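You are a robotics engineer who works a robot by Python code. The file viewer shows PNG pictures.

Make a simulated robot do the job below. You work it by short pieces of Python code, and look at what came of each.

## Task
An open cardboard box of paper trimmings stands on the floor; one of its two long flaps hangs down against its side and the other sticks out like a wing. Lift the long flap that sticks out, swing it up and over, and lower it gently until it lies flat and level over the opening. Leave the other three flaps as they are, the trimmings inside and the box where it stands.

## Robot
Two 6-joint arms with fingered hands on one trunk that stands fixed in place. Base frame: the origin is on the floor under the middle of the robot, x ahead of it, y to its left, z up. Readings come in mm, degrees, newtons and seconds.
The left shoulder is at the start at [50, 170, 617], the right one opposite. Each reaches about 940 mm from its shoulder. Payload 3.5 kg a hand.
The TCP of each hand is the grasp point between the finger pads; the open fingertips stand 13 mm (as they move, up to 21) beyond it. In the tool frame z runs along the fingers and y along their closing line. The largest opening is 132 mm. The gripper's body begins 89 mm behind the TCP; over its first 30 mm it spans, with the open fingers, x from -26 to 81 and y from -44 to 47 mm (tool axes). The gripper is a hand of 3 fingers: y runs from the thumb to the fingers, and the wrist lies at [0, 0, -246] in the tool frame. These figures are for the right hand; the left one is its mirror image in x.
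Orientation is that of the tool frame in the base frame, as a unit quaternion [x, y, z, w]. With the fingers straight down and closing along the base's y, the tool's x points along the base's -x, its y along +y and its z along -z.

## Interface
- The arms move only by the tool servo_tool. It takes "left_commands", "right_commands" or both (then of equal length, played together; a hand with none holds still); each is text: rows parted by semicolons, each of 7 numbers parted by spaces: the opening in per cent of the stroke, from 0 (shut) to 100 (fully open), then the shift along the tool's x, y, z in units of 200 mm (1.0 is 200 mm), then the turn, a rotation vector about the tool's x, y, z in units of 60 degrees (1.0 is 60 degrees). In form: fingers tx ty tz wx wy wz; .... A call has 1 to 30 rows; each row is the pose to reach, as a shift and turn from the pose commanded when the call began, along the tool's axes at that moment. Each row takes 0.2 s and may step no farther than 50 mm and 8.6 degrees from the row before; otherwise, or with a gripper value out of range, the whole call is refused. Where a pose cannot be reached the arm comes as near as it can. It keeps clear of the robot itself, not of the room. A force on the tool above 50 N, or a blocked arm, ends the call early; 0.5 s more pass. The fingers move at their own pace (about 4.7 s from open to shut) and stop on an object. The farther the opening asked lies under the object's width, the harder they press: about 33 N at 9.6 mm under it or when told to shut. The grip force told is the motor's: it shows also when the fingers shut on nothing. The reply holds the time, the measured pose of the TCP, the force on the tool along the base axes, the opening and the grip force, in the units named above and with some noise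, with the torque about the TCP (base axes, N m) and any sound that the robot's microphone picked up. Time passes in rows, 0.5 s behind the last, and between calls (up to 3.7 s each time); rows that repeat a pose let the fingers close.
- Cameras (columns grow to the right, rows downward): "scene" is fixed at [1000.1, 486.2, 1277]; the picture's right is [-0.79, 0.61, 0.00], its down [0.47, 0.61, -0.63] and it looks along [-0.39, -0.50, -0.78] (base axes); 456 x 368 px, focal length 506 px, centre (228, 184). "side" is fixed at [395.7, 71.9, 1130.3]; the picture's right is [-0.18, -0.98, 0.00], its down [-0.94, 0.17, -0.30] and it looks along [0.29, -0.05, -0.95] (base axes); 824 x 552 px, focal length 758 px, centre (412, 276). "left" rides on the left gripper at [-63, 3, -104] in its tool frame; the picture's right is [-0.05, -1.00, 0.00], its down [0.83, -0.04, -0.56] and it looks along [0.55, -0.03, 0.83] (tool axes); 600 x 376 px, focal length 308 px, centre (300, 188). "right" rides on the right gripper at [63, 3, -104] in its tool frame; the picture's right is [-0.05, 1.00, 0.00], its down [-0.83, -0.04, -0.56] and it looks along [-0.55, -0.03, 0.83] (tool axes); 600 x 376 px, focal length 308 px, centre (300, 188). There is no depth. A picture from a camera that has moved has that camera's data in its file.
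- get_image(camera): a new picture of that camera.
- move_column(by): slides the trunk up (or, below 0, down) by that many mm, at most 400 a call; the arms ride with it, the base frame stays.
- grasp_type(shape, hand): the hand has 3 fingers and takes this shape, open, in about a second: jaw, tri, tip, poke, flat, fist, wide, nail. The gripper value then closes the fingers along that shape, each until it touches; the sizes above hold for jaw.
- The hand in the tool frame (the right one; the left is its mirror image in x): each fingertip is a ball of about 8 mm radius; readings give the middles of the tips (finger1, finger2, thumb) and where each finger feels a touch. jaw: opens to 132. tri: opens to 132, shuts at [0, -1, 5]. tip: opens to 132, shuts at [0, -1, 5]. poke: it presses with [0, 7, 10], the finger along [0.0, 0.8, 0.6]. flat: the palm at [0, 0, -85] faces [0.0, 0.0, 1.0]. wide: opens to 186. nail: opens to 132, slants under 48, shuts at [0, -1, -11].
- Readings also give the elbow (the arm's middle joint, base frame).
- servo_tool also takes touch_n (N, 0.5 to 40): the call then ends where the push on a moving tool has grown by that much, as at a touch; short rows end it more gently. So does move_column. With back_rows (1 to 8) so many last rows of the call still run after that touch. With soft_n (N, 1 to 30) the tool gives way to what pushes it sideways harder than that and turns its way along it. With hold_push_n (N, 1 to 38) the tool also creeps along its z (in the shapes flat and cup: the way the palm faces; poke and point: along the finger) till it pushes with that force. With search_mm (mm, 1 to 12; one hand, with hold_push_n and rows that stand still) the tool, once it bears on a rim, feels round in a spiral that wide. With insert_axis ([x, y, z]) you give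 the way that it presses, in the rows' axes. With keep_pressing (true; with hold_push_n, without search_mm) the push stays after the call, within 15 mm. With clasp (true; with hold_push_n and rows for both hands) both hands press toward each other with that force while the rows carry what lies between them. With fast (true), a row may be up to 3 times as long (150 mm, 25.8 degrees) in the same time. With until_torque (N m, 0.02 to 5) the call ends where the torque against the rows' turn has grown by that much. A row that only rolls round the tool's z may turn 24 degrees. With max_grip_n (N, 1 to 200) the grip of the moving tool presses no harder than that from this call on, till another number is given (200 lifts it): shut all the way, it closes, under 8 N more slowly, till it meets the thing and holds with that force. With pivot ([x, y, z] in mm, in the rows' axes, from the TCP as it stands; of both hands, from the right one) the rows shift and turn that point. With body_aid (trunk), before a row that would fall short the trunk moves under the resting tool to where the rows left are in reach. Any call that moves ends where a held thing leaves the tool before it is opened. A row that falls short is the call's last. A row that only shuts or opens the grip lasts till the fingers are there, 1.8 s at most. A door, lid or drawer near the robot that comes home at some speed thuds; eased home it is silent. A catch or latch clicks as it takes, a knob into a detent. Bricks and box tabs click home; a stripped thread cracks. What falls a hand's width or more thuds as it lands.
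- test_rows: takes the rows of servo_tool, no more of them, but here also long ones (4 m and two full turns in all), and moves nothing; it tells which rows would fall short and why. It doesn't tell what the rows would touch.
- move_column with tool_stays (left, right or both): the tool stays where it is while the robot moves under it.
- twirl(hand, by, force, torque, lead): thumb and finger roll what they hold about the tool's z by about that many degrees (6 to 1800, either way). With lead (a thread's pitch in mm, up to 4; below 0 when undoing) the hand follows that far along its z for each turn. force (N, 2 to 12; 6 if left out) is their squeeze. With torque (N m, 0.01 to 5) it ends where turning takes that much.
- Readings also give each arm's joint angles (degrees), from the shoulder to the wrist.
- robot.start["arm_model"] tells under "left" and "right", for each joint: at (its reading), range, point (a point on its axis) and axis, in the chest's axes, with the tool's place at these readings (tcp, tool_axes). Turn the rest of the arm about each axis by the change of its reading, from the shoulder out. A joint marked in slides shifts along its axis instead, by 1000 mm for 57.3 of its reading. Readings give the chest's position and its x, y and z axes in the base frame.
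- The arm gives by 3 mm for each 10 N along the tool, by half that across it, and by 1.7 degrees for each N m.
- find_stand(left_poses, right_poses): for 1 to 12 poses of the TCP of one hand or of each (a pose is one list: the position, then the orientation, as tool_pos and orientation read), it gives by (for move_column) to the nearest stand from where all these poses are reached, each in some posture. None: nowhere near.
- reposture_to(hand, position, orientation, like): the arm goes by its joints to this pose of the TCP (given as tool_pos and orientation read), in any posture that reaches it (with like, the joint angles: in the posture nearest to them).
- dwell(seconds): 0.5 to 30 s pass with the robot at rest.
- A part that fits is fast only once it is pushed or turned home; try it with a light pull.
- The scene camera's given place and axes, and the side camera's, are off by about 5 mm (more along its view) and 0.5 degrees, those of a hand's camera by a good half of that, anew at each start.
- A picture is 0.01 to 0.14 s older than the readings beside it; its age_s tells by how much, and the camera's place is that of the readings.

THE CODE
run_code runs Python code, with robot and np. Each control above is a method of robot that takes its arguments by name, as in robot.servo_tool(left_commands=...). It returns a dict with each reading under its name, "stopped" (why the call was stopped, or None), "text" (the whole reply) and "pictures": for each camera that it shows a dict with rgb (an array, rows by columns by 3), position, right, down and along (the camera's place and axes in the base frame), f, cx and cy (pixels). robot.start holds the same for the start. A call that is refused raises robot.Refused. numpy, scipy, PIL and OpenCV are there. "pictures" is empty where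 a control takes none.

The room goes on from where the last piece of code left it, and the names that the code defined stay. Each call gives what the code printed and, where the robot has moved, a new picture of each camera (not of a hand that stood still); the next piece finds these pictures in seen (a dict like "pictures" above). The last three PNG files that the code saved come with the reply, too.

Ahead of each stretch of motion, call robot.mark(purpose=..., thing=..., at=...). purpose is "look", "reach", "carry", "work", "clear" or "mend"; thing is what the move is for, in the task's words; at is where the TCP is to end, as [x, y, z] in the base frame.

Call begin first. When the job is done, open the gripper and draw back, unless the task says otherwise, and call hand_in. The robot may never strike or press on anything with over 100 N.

Request:
begin()

```text
The code runs in /workdir/runs/start0.
clock: 0.0
left_tool_pos: [646.6, 237.2, 441.9]
left_orientation: [0.0, 1.0, 0.0, -0.001]
left_ft_force: [-0.1, -0.4, 0.1]
left_moment: [-0.01, -0.05, 0.03]
left_opening: 132.1
left_grasp_force: 0.1
left_shape: jaw
left_fingertips: [[-12.2, 74.0, 5.1], [12.6, 74.9, 4.7], [0.1, -74.9, 3.8]]
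left_joint angles: [6.4, 96.9, 0.0, 10.5, 0.0, -96.9, 83.6]
left_elbow: [546.3, 223.8, 679.2]
right_tool_pos: [503.4, -283.6, 535.6]
right_orientation: [0.0, 1.0, -0.001, 0.001]
right_ft_force: [-0.2, 0.1, -0.3]
right_moment: [-0.02, 0.0, 0.01]
right_opening: 131.6
right_grasp_force: 0.2
right_shape: jaw
right_fingertips: [[12.3, 74.5, 5.0], [-12.2, 73.5, 4.8], [0.5, -74.5, 3.6]]
right_joint angles: [14.0, 109.5, 0.0, 4.3, 0.0, -109.5, -104.0]
right_elbow: [410.7, -260.1, 747.8]
trunk travel left (down, up): [-102.0, 608.0]
chest position: [0.5, -0.7, 616.7]
chest axes: [[1.0, -0.0002, -0.0002], [0.0002, 1.0, 0.0001], [0.0002, -0.0001, 1.0]]
at 0 s; pictures: scene, right, left, side
```

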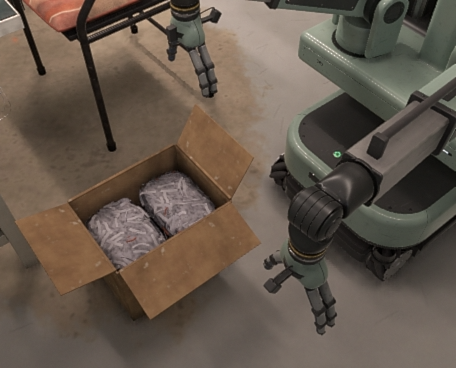

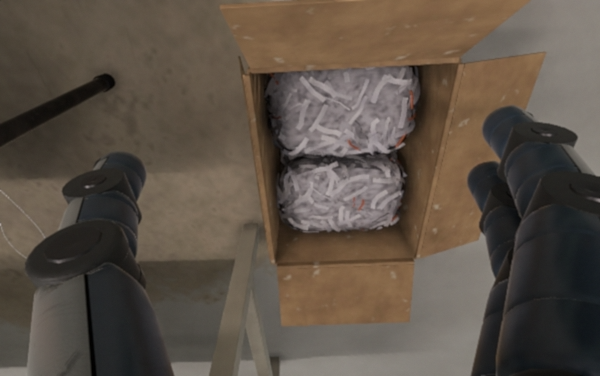

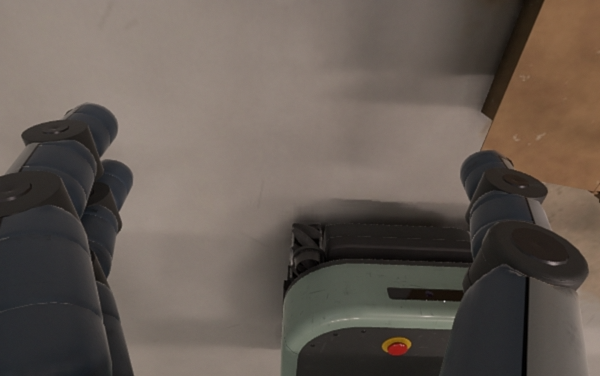

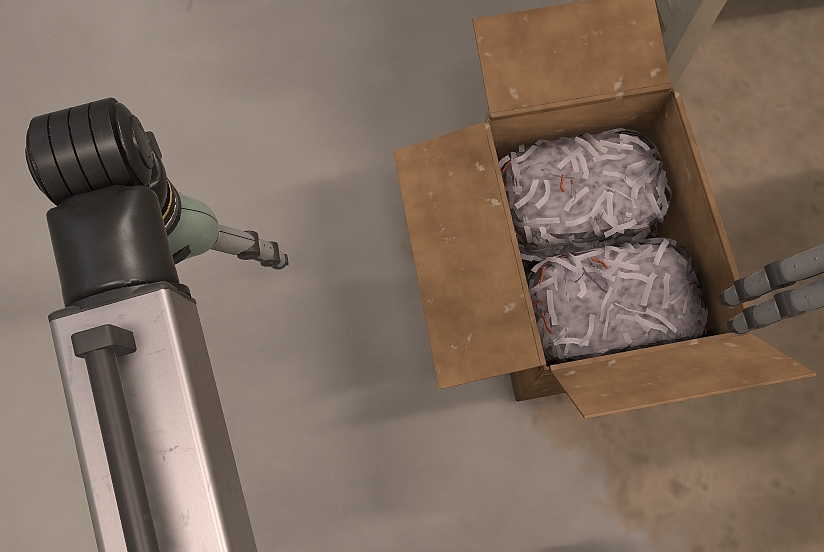

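```python
from PIL import Image
import json
P=robot.start['pictures']
for k,v in P.items():
    print(k,{a:(np.round(b,4).tolist() if a!='rgb' else b.shape) for a,b in v.items()})
    Image.fromarray(v['rgb']).save(f's_{k}.png')
print(robot.start['arm_model'])
print([k for k in robot.start])
def crop(p,box,s,name):
    im=Image.fromarray(p['rgb']).crop(box); im=im.resize((im.width*s,im.height*s),Image.BICUBIC); im.save(name)
crop(P['scene'],(0,80,280,340),4,'c_scene.png')
crop(P['side'],(380,0,824,440),3,'c_side.png')
crop(P['right'],(200,0,560,340),3,'c_right.png')
```

```text
scene {'position': [1000.1, 486.2, 1277.0], 'right': [-0.7915, 0.6112, 0.0], 'down': [0.4744, 0.6143, -0.6305], 'along': [-0.3854, -0.499, -0.7762], 'f': 505.5, 'cx': 228.0, 'cy': 184.0, 'age_s': 0.085, 'rgb': (368, 456, 3)}
right {'position': [439.5, -280.0, 640.0], 'right': [0.0514, 0.9987, 0.0007], 'down': [0.8306, -0.0432, 0.5553], 'along': [0.5545, -0.0279, -0.8317], 'f': 308.3, 'cx': 300.0, 'cy': 188.0, 'age_s': 0.042, 'rgb': (376, 600, 3)}
left {'position': [707.7, 240.6, 548.2], 'right': [0.0515, -0.9987, 0.0006], 'down': [-0.8304, -0.0424, 0.5555], 'along': [-0.5548, -0.0291, -0.8315], 'f': 308.3, 'cx': 300.0, 'cy': 188.0, 'age_s': 0.048, 'rgb': (376, 600, 3)}
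side {'position': [395.7, 71.9, 1130.3], 'right': [-0.1762, -0.9843, 0.0], 'down': [-0.9401, 0.1683, -0.2965], 'along': [0.2919, -0.0523, -0.955], 'f': 758.3, 'cx': 412.0, 'cy': 276.0, 'age_s': 0.046, 'rgb': (552, 824, 3)}
{'left': {'at': [6.38, 96.92, 0.01, 10.55, 0.0, -96.92, 83.6], 'range': [[-107.0, 107.0], [38.0, 138.0], [0.0, 0.0], [0.0, 16.0], [-164.0, 164.0], [-115.0, 115.0], [-172.0, 172.0]], 'point': [[49.9, 170.0, -129.3], [49.9, 170.0, 0.7], [345.8, 203.2, 36.9], [547.2, 225.7, 61.6], [547.2, 225.7, 61.6], [645.8, 236.7, 73.6], [645.8, 236.7, 8.6]], 'axis': [[-0.0002, 0.0001, 1.0], [0.1112, -0.9938, 0.0001], [0.0, 0.0, 0.0], [0.9865, 0.1104, 0.1207], [-0.9865, -0.1104, -0.1207], [0.1112, -0.9938, 0.0], [-0.0002, 0.0, 1.0]], 'slides': [False, False, False, True, False, False, False], 'tcp': [645.9, 236.7, -172.7], 'tool_axes': [[-1.0, 0.0002, -0.0002], [0.0002, 1.0, 0.0], [0.0002, 0.0, -1.0]]}, 'right': {'at': [14.03, 109.49, 0.0, 4.31, 0.0, -109.49, -104.02], 'range': [[-107.0, 107.0], [38.0, 138.0], [0.0, 0.0], [0.0, 16.0], [-164.0, 164.0], [-115.0, 115.0], [-172.0, 172.0]], 'point': [[49.9, -170.0, -129.3], [49.9, -170.0, 0.7], [324.2, -238.5, 100.9], [411.4, -260.3, 132.7], [411.4, -260.3, 132.7], [502.8, -283.2, 166.1], [502.8, -283.2, 101.1]], 'axis': [[0.0002, -0.0001, -1.0], [-0.2425, -0.9702, 0.0], [0.0, 0.0, 0.0], [0.9145, -0.2285, 0.3339], [0.9145, -0.2285, 0.3339], [-0.2425, -0.9702, 0.0001], [0.0002, -0.0001, -1.0]], 'slides': [False, False, False, True, False, False, False], 'tcp': [502.9, -283.2, -80.2], 'tool_axes': [[-1.0, 0.0003, -0.0002], [0.0003, 1.0, -0.0001], [0.0002, -0.0001, -1.0]]}}
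['stopped', 'text', 'clock', 'left_tool_pos', 'left_orientation', 'left_ft_force', 'left_moment', 'left_opening', 'left_grasp_force', 'left_shape', 'left_fingertips', 'left_joint angles', 'left_elbow', 'right_tool_pos', 'right_orientation', 'right_ft_force', 'right_moment', 'right_opening', 'right_grasp_force', 'right_shape', 'right_fingertips', 'right_joint angles', 'right_elbow', 'trunk travel left (down, up)', 'chest position', 'chest axes', 'pictures', 'arm_model']
at 0 s; pictures: c_scene.png, c_side.png, c_right.png
```

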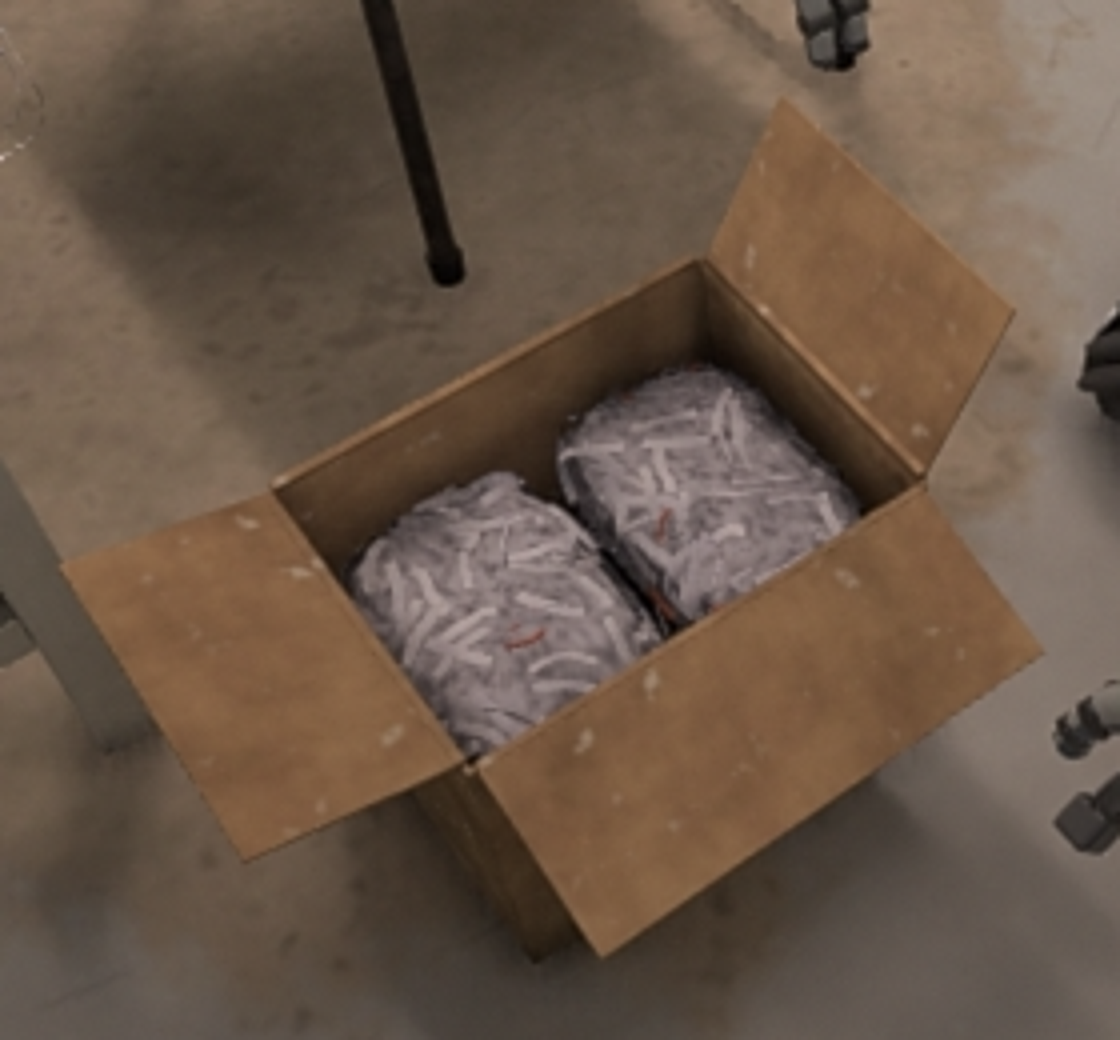

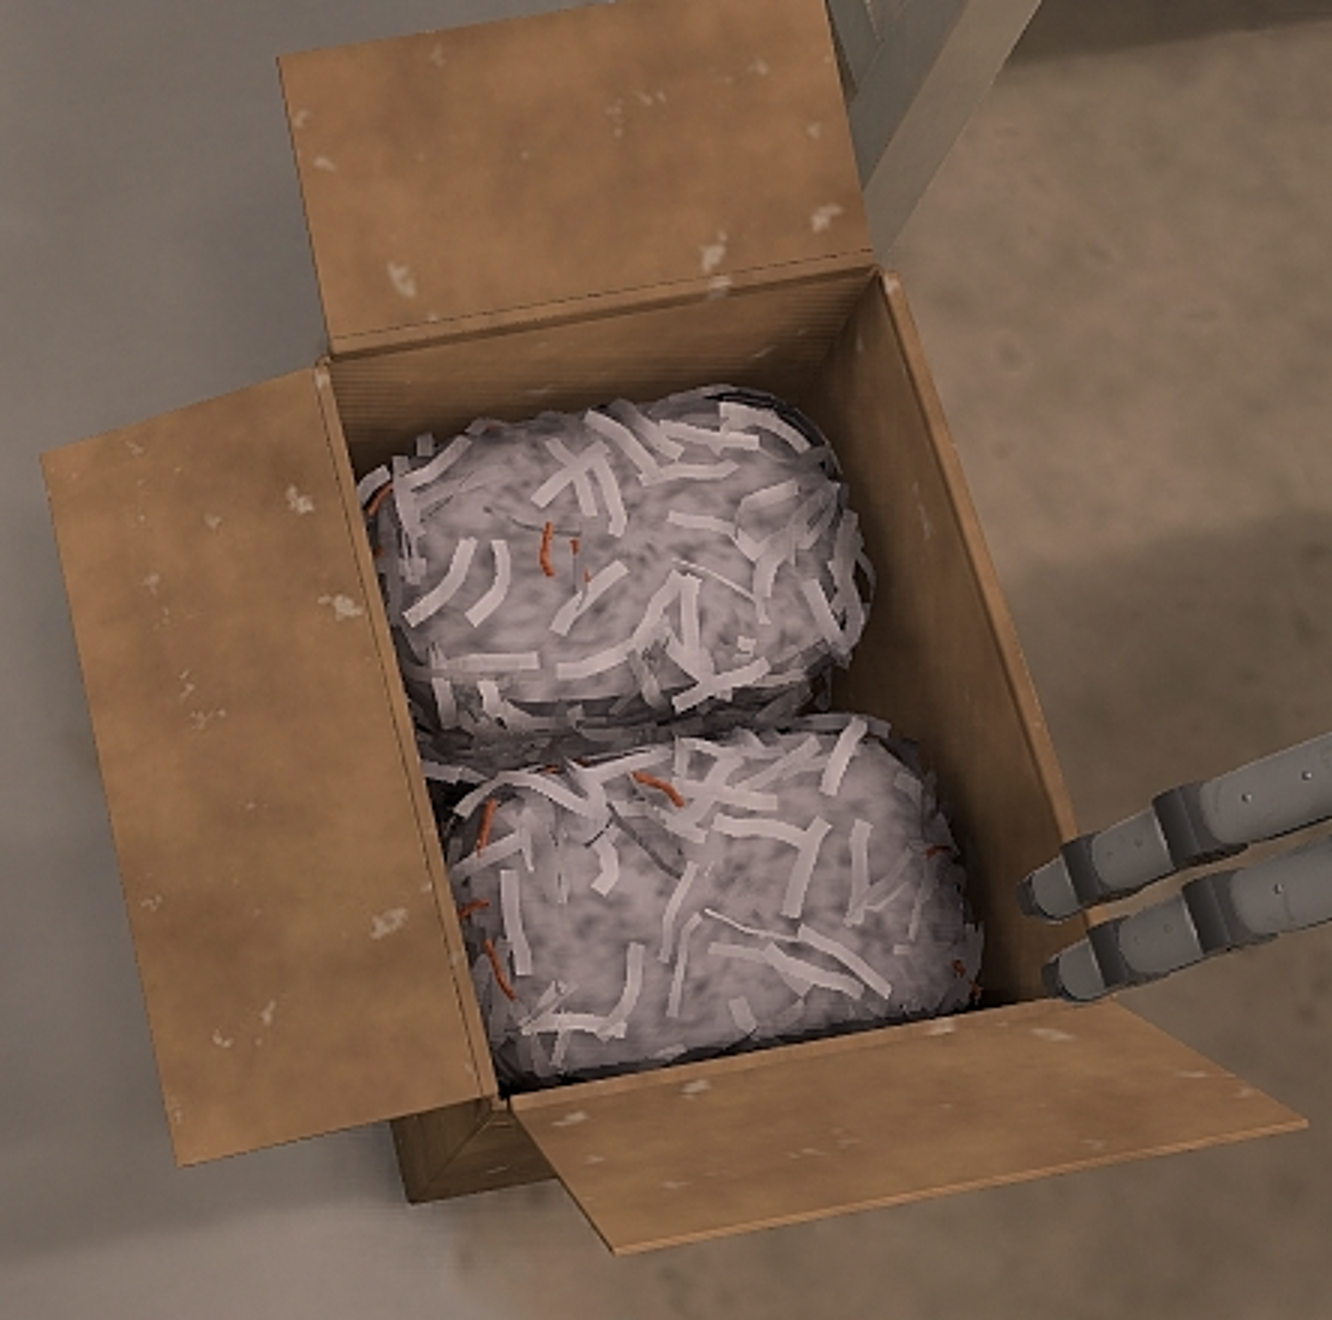

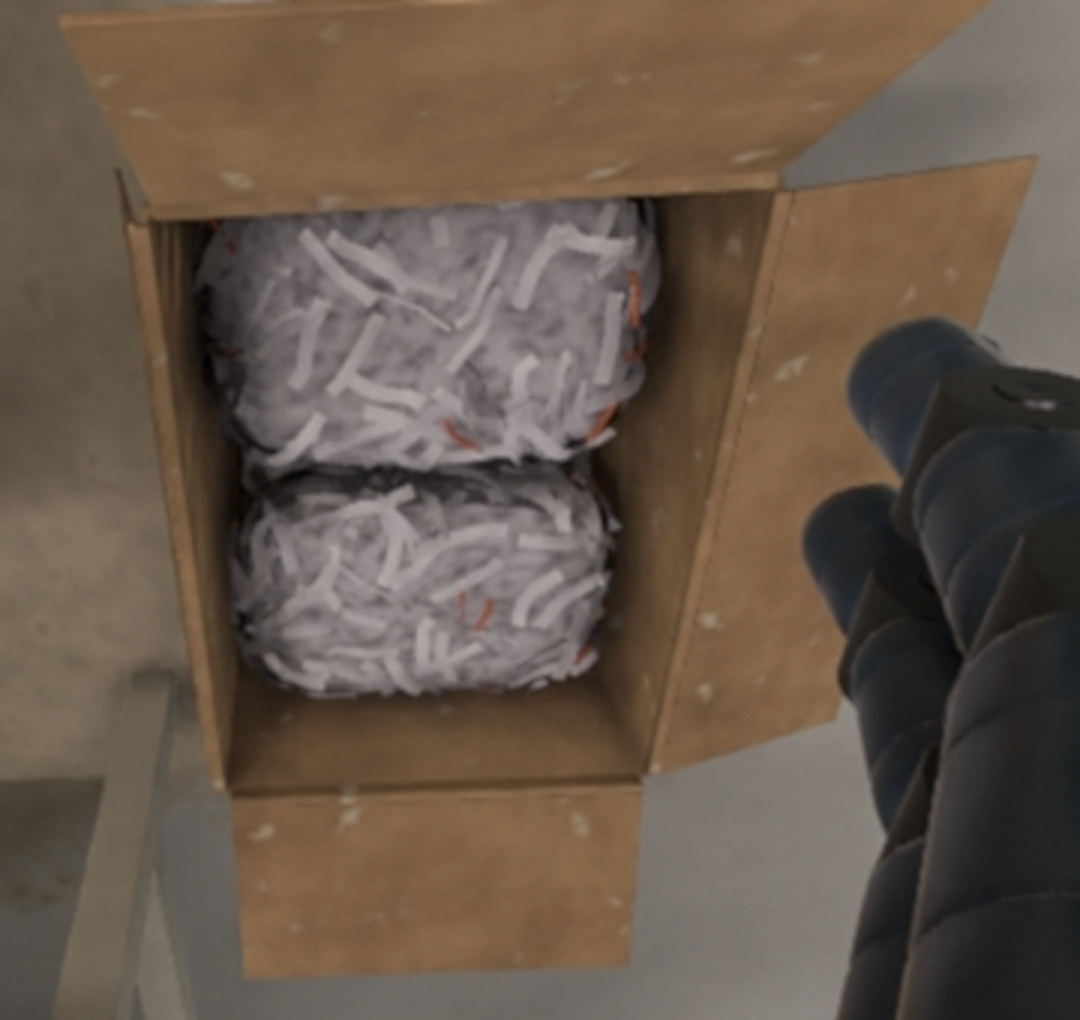

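```python
def ray(p,uv):
    d=np.array(p['along'])+np.array(p['right'])*(uv[0]-p['cx'])/p['f']+np.array(p['down'])*(uv[1]-p['cy'])/p['f']
    return np.array(p['position'],float),d/np.linalg.norm(d)
def proj(p,X):
    v=np.array(X,float)-np.array(p['position']); z=v@np.array(p['along'])
    return np.array([p['cx']+p['f']*(v@np.array(p['right']))/z,p['cy']+p['f']*(v@np.array(p['down']))/z])
def tri(obs):
    A=np.zeros((3,3));b=np.zeros(3)
    for p,uv in obs:
        o,d=ray(p,uv);M=np.eye(3)-np.outer(d,d);A+=M;b+=M@o
    X=np.linalg.solve(A,b)
    return X,[np.round(proj(p,X)-uv,1).tolist() for p,uv in obs]
sc=lambda u,v:(P['scene'],np.array([u/4,80+v/4]))
sd=lambda u,v:(P['side'],np.array([380+u/3,v/3]))
rt=lambda u,v:(P['right'],np.array([200+u/3,v/3]))
pts={'rimNL':[sc(925,483),sd(495,1098),rt(785,188)],
'rimFL':[sc(472,768),sd(324,363),rt(650,775)],
'rimFR':[sc(275,487),sd(890,272),rt(222,787)],
'rimNR':[sc(702,258),rt(140,220)],
'wingN':[sc(1044,651),sd(178,1166),rt(1038,156)],
'wingF':[sc(604,957),sd(41,455),rt(835,720)],
'nearL':[sc(1016,311),sd(617,1253)],
'nearR':[sc(783,97),sd(1307,1124),rt(60,17)],
'farL':[sc(246,861),sd(278,57),rt(629,965)],
'farR':[sc(62,567),rt(245,977)]}
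X={}
for k,o in pts.items():
    X[k],e=tri(o);print(k,np.round(X[k],1),e)
def onz(o,z):
    a,d=ray(*o);return a+d*(z-a[2])/d[2]
print(onz(sc(535,962),0),onz(sd(410,1202),0))
crop(P['left'],(400,0,600,260),4,'c_left.png')
for k in X: print(k,proj(P['left'],X[k]))
```

```text
rimNL [ 525.9 -106.   277. ] [[2.1, 0.1], [0.8, -1.4], [-2.6, 2.6]]
rimFL [ 846.7 -105.7  268.9] [[3.2, 0.6], [-1.0, -1.1], [-3.3, 2.2]]
rimFR [ 846.1 -352.8  268.1] [[2.6, 1.4], [-1.8, -0.4], [-3.9, 2.8]]
rimNR [ 527.4 -349.7  274.5] [[2.3, 0.7], [-3.5, 4.4]]
wingN [527.9  14.  235.7] [[2.1, -0.0], [1.2, -1.6], [-2.4, 2.1]]
wingF [843.5  16.7 231.9] [[2.5, 0.2], [-0.5, -1.0], [-2.4, 1.4]]
nearL [ 454.  -114.3  378.3] [[1.3, 0.6], [2.5, -2.4]]
nearR [ 454.7 -343.7  384.9] [[3.3, 0.6], [-1.0, -2.1], [-7.4, 7.2]]
farL [ 974.3 -109.   304.5] [[3.0, 0.8], [-1.0, -1.4], [-2.7, 1.6]]
farR [ 978.  -346.1  303.7] [[1.9, 1.6], [-2.2, 2.3]]
[ 852.05588817 -117.0193215     0.        ] [ 522.97473106 -108.82721432    0.        ]
rimNL [608.45233751 201.77425385]
rimFL [ 958.28027546 -289.38082908]
rimFR [1366.2064958  -248.36582106]
rimNR [818.80576974 208.2940062 ]
wingN [482.55478979 175.67881266]
wingF [ 665.86493599 -254.95259145]
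nearL [659.85260152 326.4759075 ]
nearR [899.86395824 339.62999478]
farL [ 2023.34454127 -1436.77233632]
farR [ 2927.64115062 -1281.62425606]
at 0 s; pictures: c_left.png
```

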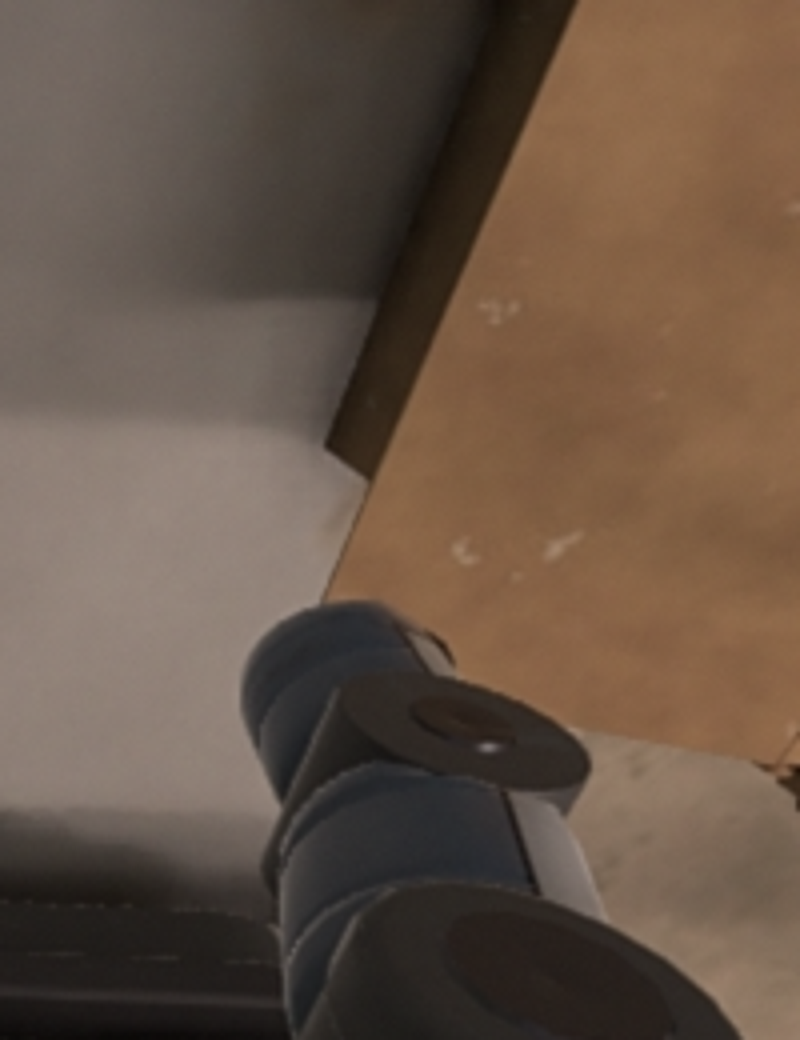

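```python
from PIL import ImageDraw
def avg(cam,n=6):
    ims=[]
    for i in range(n):
        r=robot.get_image(camera=cam);p=r['pictures'][cam];ims.append(p['rgb'].astype(float))
    q=dict(p);q['rgb']=np.clip(np.mean(ims,0),0,255).astype(np.uint8);return q
A0={c:avg(c,4) for c in ['scene','side','right','left']}
for c in A0: print(c,A0[c]['position'],A0[c]['along'])
def tiles(items,name,h=12,s=12,cols=4):
    W=2*h*s;rows=(len(items)+cols-1)//cols
    out=Image.new('RGB',(cols*(W+6),rows*(W+6)))
    for i,(lab,p,uv) in enumerate(items):
        u0,v0=int(round(uv[0]))-h,int(round(uv[1]))-h
        a=np.array(Image.fromarray(p['rgb']).crop((u0,v0,u0+2*h,v0+2*h))).astype(float)
        a=np.clip((a-a.min())/(a.max()-a.min()+1)*255,0,255).astype(np.uint8)
        im=Image.fromarray(a).resize((W,W),Image.BICUBIC);d=ImageDraw.Draw(im)
        x,y=(uv[0]-u0)*s,(uv[1]-v0)*s
        d.ellipse((x-3,y-3,x+3,y+3),outline=(0,255,0));d.text((2,2),f'{lab} {uv[0]:.1f},{uv[1]:.1f}',fill=(0,255,255))
        out.paste(im,((i%cols)*(W+6),(i//cols)*(W+6)))
    out.save(name)
for c in ['scene','side','right']:
    it=[(k,A0[c],uv) for k,o in pts.items() for p,uv in o if p is P[c]]
    tiles(it,f't_{c}.png')
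```

```text
scene [1000.1  486.2 1277. ] [-0.3854 -0.499  -0.7762]
side [ 395.7   71.9 1130.3] [ 0.2919 -0.0523 -0.955 ]
right [ 439.5 -280.   640. ] [ 0.5545 -0.0279 -0.8317]
left [707.7 240.6 548.2] [-0.5548 -0.0291 -0.8315]
at 0 s; pictures: t_scene.png, t_side.png, t_right.png
```

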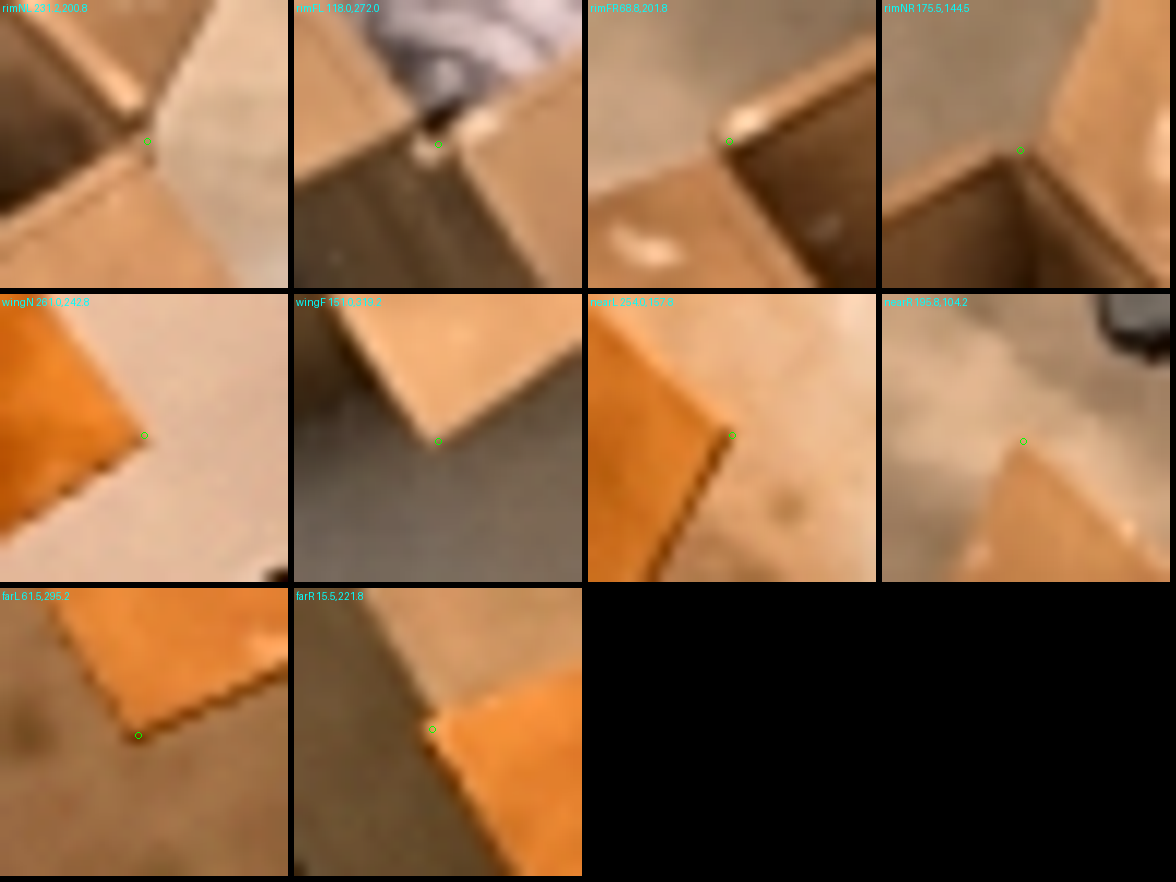

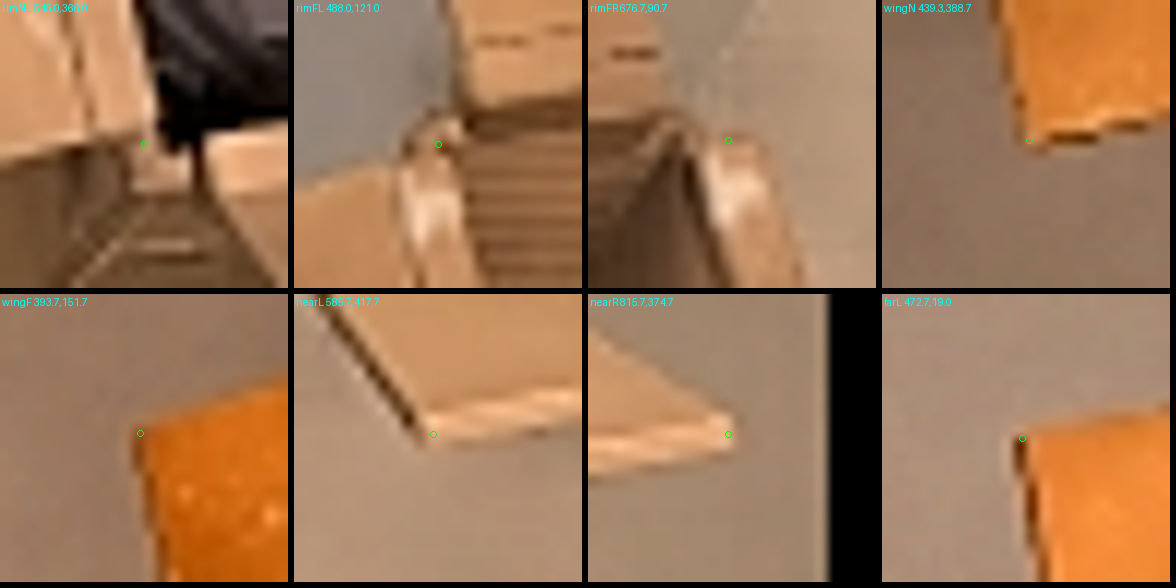

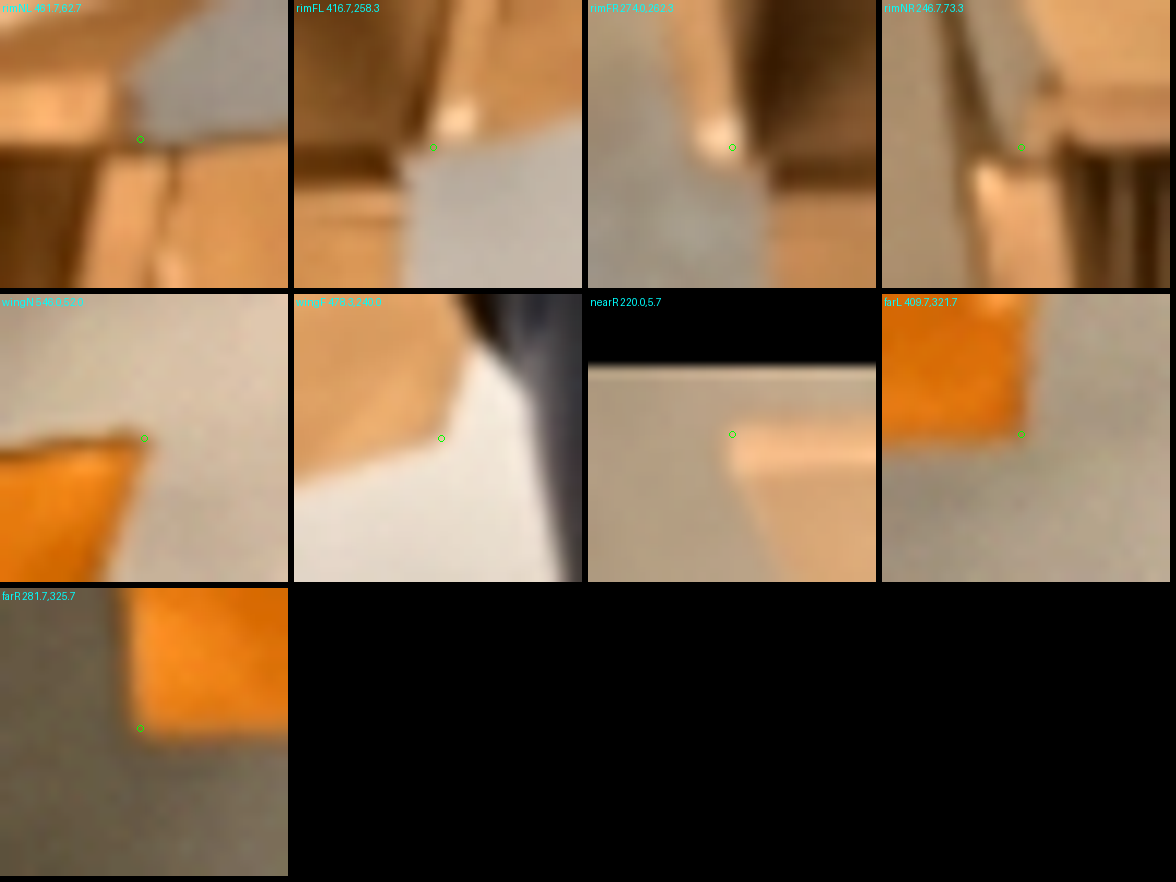

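```python
from scipy.spatial.transform import Rotation as Rot
S=robot.start
def tips(r,h):
    R=Rot.from_quat(r[h+'_orientation']).as_matrix();return np.array(r[h+'_tool_pos'])+np.array(r[h+'_fingertips'])@R.T
it=[]
for c in ['scene','side']:
    for h in ['left','right']:
        for i,t in enumerate(tips(S,h)):
            uv=proj(A0[c],t);H,W=A0[c]['rgb'].shape[:2]
            if 0<uv[0]<W and 0<uv[1]<H: it.append((f'{c} {h}{i}',A0[c],uv))
tiles(it,'t_tips.png',h=18,s=8)
it=[]
for h in ['left','right']:
    for i,t in enumerate(tips(S,h)):
        it.append((f'{h}{i}',A0[h],proj(A0[h],t)))
tiles(it,'t_tips2.png',h=48,s=3,cols=3)
```

```text
at 0 s; pictures: t_tips.png, t_tips2.png
```

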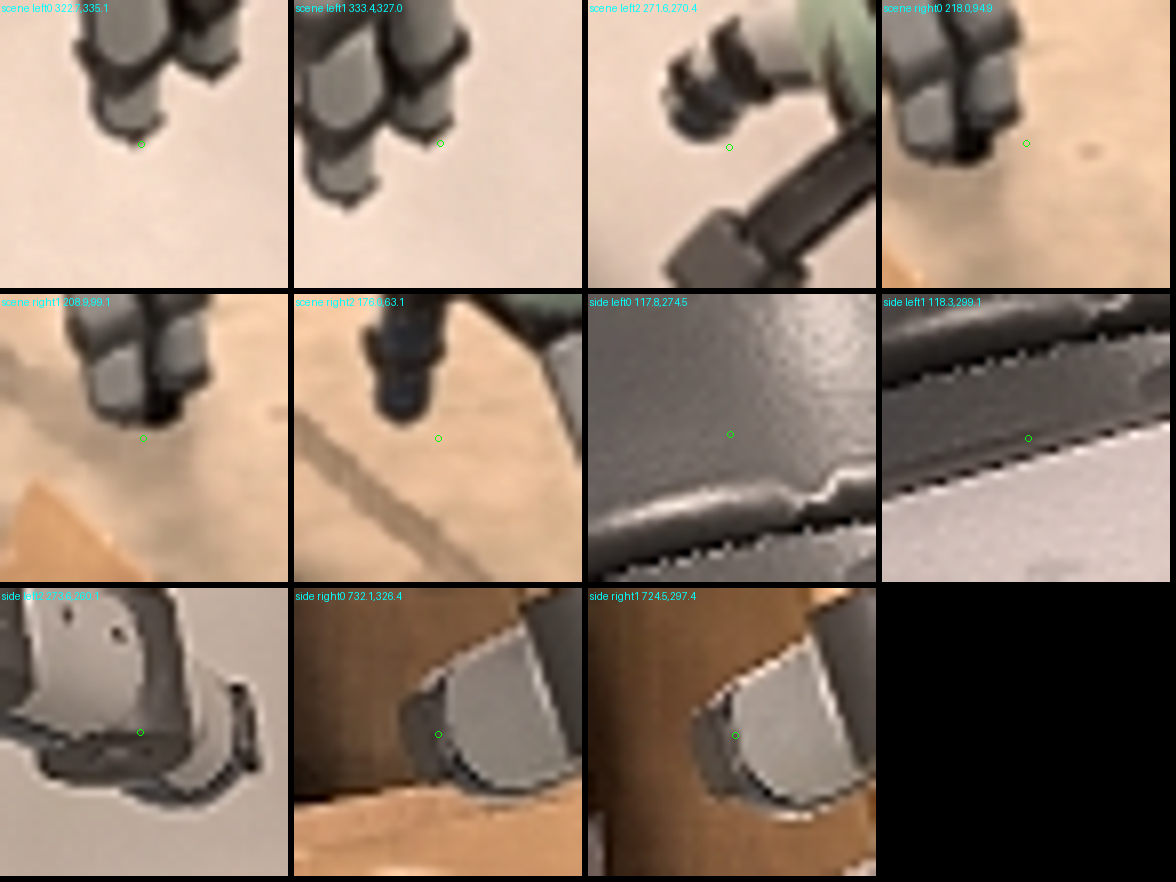

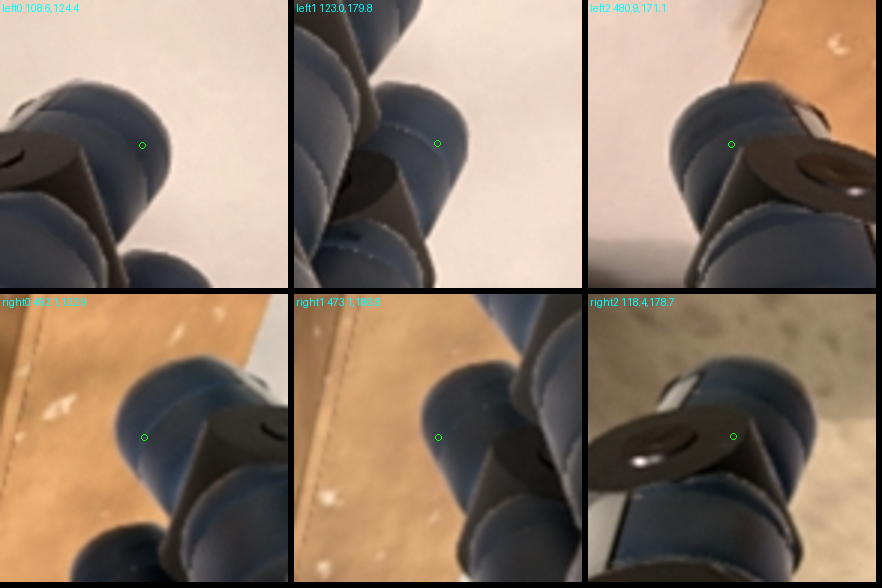

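```python
from scipy.optimize import least_squares
def corr(p,c):
    # c: 6-vector in the camera's own axes (shift mm, rotation deg)
    Rc=np.array([p['right'],p['down'],p['along']]).T
    R2=Rc@Rot.from_rotvec(np.radians(c[3:6])).as_matrix()
    q=dict(p);q['position']=np.array(p['position'])+Rc@c[:3];q['right'],q['down'],q['along']=R2.T;return q
cams=['scene','side','right','left']
def model(m):
    cx,cy,yaw,L,W,H,F,th,Ls,Ws,Hs,Fs,an,af=m
    th,an,af=np.radians([th,an,af])
    d={'hN':(-L,W,H+2),'hF':(L,W,H+2),'gN':(-L,-W,H+2),'gF':(L,-W,H+2),
     'wingN':(-L,W+F*np.cos(th),H+F*np.sin(th)),'wingF':(L,W+F*np.cos(th),H+F*np.sin(th)),
     'nearL':(-Ls-Fs*np.cos(an),Ws,Hs+Fs*np.sin(an)),'nearR':(-Ls-Fs*np.cos(an),-Ws,Hs+Fs*np.sin(an)),
     'farL':(Ls+Fs*np.cos(af),Ws,Hs+Fs*np.sin(af)),'farR':(Ls+Fs*np.cos(af),-Ws,Hs+Fs*np.sin(af)),
     'snL':(-Ls,Ws,Hs+2),'snR':(-Ls,-Ws,Hs+2),'sfL':(Ls,Ws,Hs+2),'sfR':(Ls,-Ws,Hs+2),
     'bNL':(-Ls-2,W+2,0),'bFL':(Ls+2,W+2,0)}
    R=Rot.from_euler('z',yaw,degrees=True).as_matrix()
    return {k:R@np.array(v)+[cx,cy,0] for k,v in d.items()}
obs=[('scene','hN',(230.2,201.3),1),('scene','hF',(119.2,271.2),1),('scene','gF',(68.8,200.6),1),('scene','gN',(173.8,144.3),1),
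('scene','wingN',(261.3,243.1),.6),('scene','wingF',(151,319.8),.6),('scene','nearL',(254,157.3),.6),('scene','nearR',(195.8,104),.6),('scene','farL',(61.3,295.6),.6),('scene','farR',(15,221.6),.6),('scene','bFL',(133.8,320.8),1),
('side','hN',(543.5,365.3),1),('side','hF',(487.3,121.7),1),('side','gF',(676.3,90.7),1),('side','wingN',(439.3,389),.6),('side','wingF',(393.3,151.5),.6),('side','nearL',(585.2,417.2),.6),('side','nearR',(816,374.4),.6),('side','farL',(472.4,19),.6),('side','bNL',(516.7,400.9),1),
('side','snL',(550,367.3),1.5),('side','sfL',(490.2,118.2),1.5),('side','sfR',(672.5,88),1.5),
('right','hN',(461.6,64),1),('right','hF',(418,257.7),1),('right','gF',(273.3,263.3),1),('right','gN',(247.3,75),1),('right','wingN',(546.5,52.2),.6),('right','wingF',(478.3,240.3),.6),('right','nearR',(219.3,7),.8),('right','farL',(409.8,322.3),.6),('right','farR',(281.5,326.5),.6),
('right','snL',(459.5,60.7),1.5),('right','snR',(250,71),1.5),('right','sfL',(414,261.5),1.5),('right','sfR',(277,265.7),1.5),
('left','bNL',(481.2,111.3),1)]
tobs=[]
for c,h,i,d,s in [('scene','left',0,(-2,-4.2),1),('scene','left',1,(-2.5,-3.9),1),('scene','left',2,(-3.2,-4.4),1),('scene','right',2,(-4.5,-5.2),1),('scene','right',0,(-4.3,-4.9),1),('scene','right',1,(-3.8,-5.4),1),
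 ('side','left',2,(6.5,1.2),1.5),('side','right',0,(5,-1.5),2),('side','right',1,(4.6,0),2),
 ('right','right',0,(13,-3),3),('right','right',1,(13,-6),3),('right','right',2,(6,-3),3),('left','left',0,(-13,3),3),('left','left',1,(-10,0),3),('left','left',2,(2,1),3)]:
    t=tips(S,h)[i];tobs.append((c,A0[c],t,proj(A0[c],t)+d,s))
lobs=[('left',A0['left'],'wingN','wingF',(544.3,0)),('left',A0['left'],'wingN','wingF',(481,150)),('left',A0['left'],'wingN','hN',(547,183)),('left',A0['left'],'wingN','hN',(587,190))]
obs=[(c,A0[c],k,uv,s) for c,k,uv,s in obs]
def res(v):
    M=model(v[:14]);C={c:v[14+6*i:20+6*i] for i,c in enumerate(cams)};r=[]
    for c,p,k,uv,s in obs: r+=list((proj(corr(p,C[c]),M[k])-uv)/s)
    for c,p,t,uv,s in tobs: r+=list((proj(corr(p,C[c]),t)-uv)/s)
    for c,p,a,b,uv in lobs:
        q=corr(p,C[c]);o,d=ray(q,uv);n=np.cross(M[a]-o,M[b]-o);n/=np.linalg.norm(n);r.append(n@d*q['f'])
    for c in cams:
        k=1 if c in('scene','side') else .6
        r+=list(C[c]/(np.array([5,5,9,.5,.5,.5])*k))
    return np.array(r)
v0=np.r_[686,-229,0,158,123,272,127,-17,160,118,268,127,55,15,np.zeros(24)]
sol=least_squares(res,v0);v=sol.x
sig=np.sqrt(np.diag(np.linalg.inv(sol.jac.T@sol.jac)))
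for n,a,b in zip('cx,cy,yaw,L,W,H,F,th,Ls,Ws,Hs,Fs,an,af'.split(','),v,sig):print(n,round(a,1),round(b,1))
C={c:v[14+6*i:20+6*i] for i,c in enumerate(cams)}
for c in cams:print(c,np.round(C[c],2))
print(np.round(sol.fun,1))
M=model(v[:14])
for k in M:print(k,np.round(M[k],1))
Q={c:corr(A0[c],C[c]) for c in cams}
print('trim',tri([(Q['scene'],np.array([525/4,80+640/4])),(Q['side'],np.array([380+546/3,550/3])),(Q['right'],np.array([200+486/3,615/3]))]))
print('trim',tri([(Q['scene'],np.array([663/4,80+525/4])),(Q['side'],np.array([380+662/3,785/3])),(Q['right'],np.array([200+458/3,438/3]))]))
print('chair foot',onz((Q['scene'],(112,149)),0),'table foot',onz((Q['scene'],(30,266)),0))
```

```text
cx 687.5 1.0
cy -225.8 0.9
yaw -0.0 0.1
L 159.1 0.5
W 124.6 0.6
H 260.7 1.5
F 128.1 0.7
th -16.9 0.5
Ls 163.1 0.7
Ws 119.3 0.4
Hs 262.5 1.7
Fs 130.7 1.0
an 57.1 0.4
af 16.0 0.7
scene [ 0.59 -0.67  3.77 -0.53  0.35  0.25]
side [-0.88 -2.06 -0.57 -0.13 -0.31  0.31]
right [-3.82  1.9   2.36  0.27  0.04 -0.04]
left [ 2.32 -1.39  4.29 -0.27 -0.22  0.07]
[ 0.3  0.4  0.1  0.5 -0.7  0.9  0.3 -0.4  0.5  0.3 -0.3 -0.1  0.2  0.1
 -0.3 -0.9  0.2 -0.3 -0.3 -0.6  0.4  1.1  0.9 -0.6 -0.1  0.4 -0.4 -0.1
  0.1 -0.   0.6  0.6 -0.7  0.4  0.1 -0.3  0.5 -0.3 -1.   0.2 -0.  -0.2
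  0.4 -0.1 -0.7 -0.1 -0.2 -0.  -0.6  0.9  0.2  0.4 -0.   0.2  0.4 -0.2
  0.2 -0.3 -0.2 -0.  -0.5 -0.1  0.3 -0.6 -0.9  0.2  0.7  0.5  0.2 -0.3
 -0.2  0.2 -0.8  1.  -0.7 -0.4 -0.3 -0.7  0.2  0.1  0.3  0.3  0.5  0.1
 -0.   0.7 -0.9 -0.   0.4  0.3  0.5 -0.5  0.2 -0.5 -0.3  1.  -0.1 -0.2
  0.3 -0.9 -0.   0.6  0.   0.1 -0.2 -0.3  0.5  0.3  0.1 -0.1  0.4 -1.1
  0.7  0.5 -0.2 -0.4 -0.1 -0.3 -0.6  0.6 -1.3  0.6  0.4  0.9  0.1 -0.1
  0.8 -0.5  0.8 -0.9 -0.7  0.2]
hN [ 528.5 -101.1  262.7]
hF [ 846.8 -101.3  262.7]
gN [ 528.3 -350.2  262.7]
gF [ 846.6 -350.4  262.7]
wingN [528.6  21.5 223.4]
wingF [846.8  21.2 223.4]
nearL [ 453.5 -106.3  372.2]
nearR [ 453.3 -344.8  372.2]
farL [ 976.3 -106.7  298.5]
farR [ 976.1 -345.2  298.5]
snL [ 524.6 -106.4  264.5]
snR [ 524.4 -344.9  264.5]
sfL [ 850.7 -106.6  264.5]
sfR [ 850.5 -345.1  264.5]
bNL [522.6 -99.1   0. ]
bFL [852.7 -99.3   0. ]
trim (array([ 769.40655511, -191.71253905,  206.16269782]), [[0.3, 0.2], [0.4, -0.2], [-0.0, 0.2]])
trim (array([ 653.79558682, -213.06778309,  206.90777508]), [[-0.1, -0.1], [-0.5, 0.1], [-0.0, -0.2]])
chair foot [ 586.57877325 -677.39739953    0.        ] table foot [ 998.61953188 -425.98522964    0.        ]
at 0 s; pictures: none, as the robot has not moved
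```

```python
from scipy.spatial.transform import Slerp
HY,HZ,FL,TH0=-101.2,260.0,128.0,-17.0
XG=625.
def Rtool(phi,tau):
    p,t=np.radians([phi,tau])
    b=np.array([-np.sin(t),np.cos(t)*np.cos(p),np.cos(t)*np.sin(p)]);z=-b
    y=np.array([0,np.sin(p),-np.cos(p)]);return np.array([np.cross(y,z),y,z]).T
def edge(th): t=np.radians(th);return np.array([XG,HY+FL*np.cos(t),HZ+FL*np.sin(t)])
def pose(th,phi,tau,ye,ze):
    R=Rtool(phi,tau);return edge(th)-R@np.array([0,ye,ze]),R
cmd=[np.array([502.9,-283.2,536.6]),Rot.from_quat([0,1,0,0]).as_matrix()]
def rows(path,base=None):
    p0,R0=base or cmd;out=[]
    for p,R,g in path:
        t=R0.T@(p-p0)/200;w=np.degrees(Rot.from_matrix(R0.T@R).as_rotvec())/60
        out.append(' '.join(f'{a:.5f}' for a in [g/132*100,*t,*w]))
    return '; '.join(out)
def go(path,**k):
    r=robot.servo_tool(right_commands=rows(path),**k)
    if not r['stopped']: cmd[0],cmd[1]=path[-1][0].copy(),path[-1][1].copy()
    print(r['text']);print('cmd',np.round(cmd[0],1),np.round(Rot.from_matrix(cmd[1]).as_quat(),3));return r
def seg(a,b,r,n=6): return [(np.array(a,float)+(np.array(b,float)-a)*s,r) for s in np.linspace(0,1,n)]
def hand(p,R,g,mir=1,sh=(50,-170,617)):
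    h=g/2+8;zt=13-(72-np.sqrt(72**2-(h-41)**2));D={}
    D['fing']=sum([seg((x,h,zt),(x,h,zt-27),8.5) for x in(12,-12)],[]);D['thumb']=seg((0,-h,zt),(0,-h,zt-27),8.5)
    D['prox']=sum([seg((x,h+1,zt-27),(x,36,-85),11) for x in(12,-12)],[])+seg((0,-h-1,zt-27),(0,-36,-85),11)
    D['body']=seg((0,0,-120),(0,0,-246),47,8);D['cam']=seg((63,3,-104),(63,3,-125),24,2)+seg((63,3,-125),(30,0,-190),12)
    W={k:[(p+R@(c*[mir,1,1]),r) for c,r in v] for k,v in D.items()}
    W['arm']=seg(p+R@np.array([0,0,-246.]),np.array(sh,float),55,25)[:20]
    return W
def drect(P_,o,a,b):
    v=P_-o;s=np.clip(v@a/(a@a),0,1);t=np.clip(v@b/(b@b),0,1);return np.linalg.norm(v-s*a-t*b)-2.3
def rects(th):
    e=edge(th)-[XG,HY,HZ]
    return {'wing':(np.array([528.5,HY,HZ]),np.array([318.,0,0]),e),'near':(M['snL'],M['snR']-M['snL'],M['nearL']-M['snL']),'far':(M['sfL'],M['sfR']-M['sfL'],M['farL']-M['sfL']),
    'wallR':(M['gN'],M['gF']-M['gN'],np.array([0,0,-262.])),'wallL':(M['hN'],M['hF']-M['hN'],np.array([0,0,-262.])),'wallN':(M['snL'],M['snR']-M['snL'],np.array([0,0,-262.])),'trim':(np.array([530,-105,212.]),np.array([315.,0,0]),np.array([0,-240.,0]))}
LH=sum(hand(np.array([646,237,444.]),cmd[1],132,-1,(50,170,617)).values(),[])
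def clear(path,ths):
    best={}
    for i,((p,R,g),th) in enumerate(zip(path,ths)):
        W=hand(p,R,g)
        for part,sp in W.items():
            for n,rc in rects(th).items():
                d=min(drect(c,*rc)-r for c,r in sp);key=n if n!='wing' else 'wing-'+part
                if d<best.get(key,(1e9,))[0]:best[key]=(round(d,1),part,i)
            d=min(np.linalg.norm(c-c2)-r-r2 for c,r in sp for c2,r2 in LH)
            if d<best.get('left',(1e9,))[0]:best['left']=(round(d,1),part,i)
    return {k:(float(a),b,c) for k,(a,b,c) in best.items()}
def steps(path,base=None):
    q=[tuple(base or cmd)]+[(p,R) for p,R,g in path]
    return max(np.linalg.norm(a[0]-b[0]) for a,b in zip(q,q[1:])),max(np.degrees(Rot.from_matrix(a[1].T@b[1]).magnitude()) for a,b in zip(q,q[1:]))
ss=lambda s:s*s*(3-2*s)
PH0,TAU0,PH1=21.,27.,142.
pg,Rg=pose(TH0,PH0,TAU0,10,-4)
ppre=pg-Rg[:,2]*55
sl=Slerp([0,1],Rot.from_matrix([cmd[1],Rg]))
B=[cmd[0],np.array([540,-110,520.]),np.array([585,70,350.]),ppre]
N=20;reach=[]
for i in range(1,N+1):
    s=ss(i/N);p=(1-s)**3*B[0]+3*s*(1-s)**2*B[1]+3*s*s*(1-s)*B[2]+s**3*B[3]
    reach.append((p,sl(s).as_matrix(),max(46,132-86*i/17)))
print(pg,ppre,steps(reach),clear(reach,[TH0]*N))
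print(robot.test_rows(right_commands=rows(reach))['text'])
ins=[(ppre+(pg-ppre)*ss(i/6),Rg,46) for i in range(1,7)]
print(clear(ins,[TH0]*6))
def sw(th,ye=9.5,ze=-4,g=24):
    u=(th-TH0)/(180-TH0)
    p,R=pose(th,PH0+(PH1-PH0)*u,TAU0*(1-u)+5*u,ye,ze);return p,R,g
ths=np.linspace(TH0,180,22);swing=[sw(t,ye=9.5 if t<90 else 9.5-13*(t-90)/90) for t in ths]
print(clear(swing,ths))
print(robot.test_rows(right_commands=rows(reach[3::4]+[ins[-1]]+swing))['text'])
```

```text
[626.815962    14.29602426 230.63499334] [601.84648451  60.04646806 248.1969433 ] (np.float64(40.51472874568585), np.float64(5.492668825852328)) {'wing-fing': (25.0, 'fing', 18), 'near': (98.5, 'fing', 7), 'far': (272.7, 'thumb', 19), 'wallR': (257.3, 'thumb', 2), 'wallL': (127.5, 'thumb', 13), 'wallN': (141.1, 'fing', 10), 'trim': (145.4, 'thumb', 19), 'left': (14.0, 'arm', 10), 'wing-thumb': (42.8, 'thumb', 19), 'wing-prox': (44.2, 'prox', 19), 'wing-body': (103.4, 'body', 19), 'wing-cam': (87.5, 'cam', 19), 'wing-arm': (196.1, 'arm', 19)}
every row is in reach
right fingertips at the last pose, as now bent (base frame): [[594.0, 77.0, 175.0], [615.0, 87.0, 179.0], [604.0, 30.0, 317.0]]
{'wing-fing': (10.2, 'fing', 4), 'near': (136.1, 'thumb', 5), 'far': (229.3, 'thumb', 5), 'wallR': (332.4, 'thumb', 5), 'wallL': (83.3, 'thumb', 5), 'wallN': (135.8, 'thumb', 5), 'trim': (96.4, 'thumb', 5), 'left': (115.5, 'arm', 0), 'wing-thumb': (12.6, 'thumb', 5), 'wing-prox': (9.1, 'prox', 5), 'wing-body': (54.5, 'body', 5), 'wing-cam': (34.8, 'cam', 5), 'wing-arm': (149.2, 'arm', 5)}
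{'wing-fing': (-1.4, 'fing', 21), 'near': (30.3, 'cam', 21), 'far': (196.3, 'body', 21), 'wallR': (28.8, 'body', 21), 'wallL': (89.5, 'thumb', 0), 'wallN': (39.1, 'cam', 21), 'trim': (15.7, 'thumb', 21), 'left': (41.2, 'body', 4), 'wing-thumb': (4.8, 'thumb', 0), 'wing-prox': (-0.2, 'prox', 0), 'wing-body': (54.5, 'body', 0), 'wing-cam': (34.8, 'cam', 0), 'wing-arm': (149.1, 'arm', 0)}
every row is in reach
right fingertips at the last pose, as now bent (base frame): [[614.0, -174.0, 315.0], [638.0, -175.0, 316.0], [626.0, -267.0, 198.0]]
at 0 s; pictures: scene, side
```

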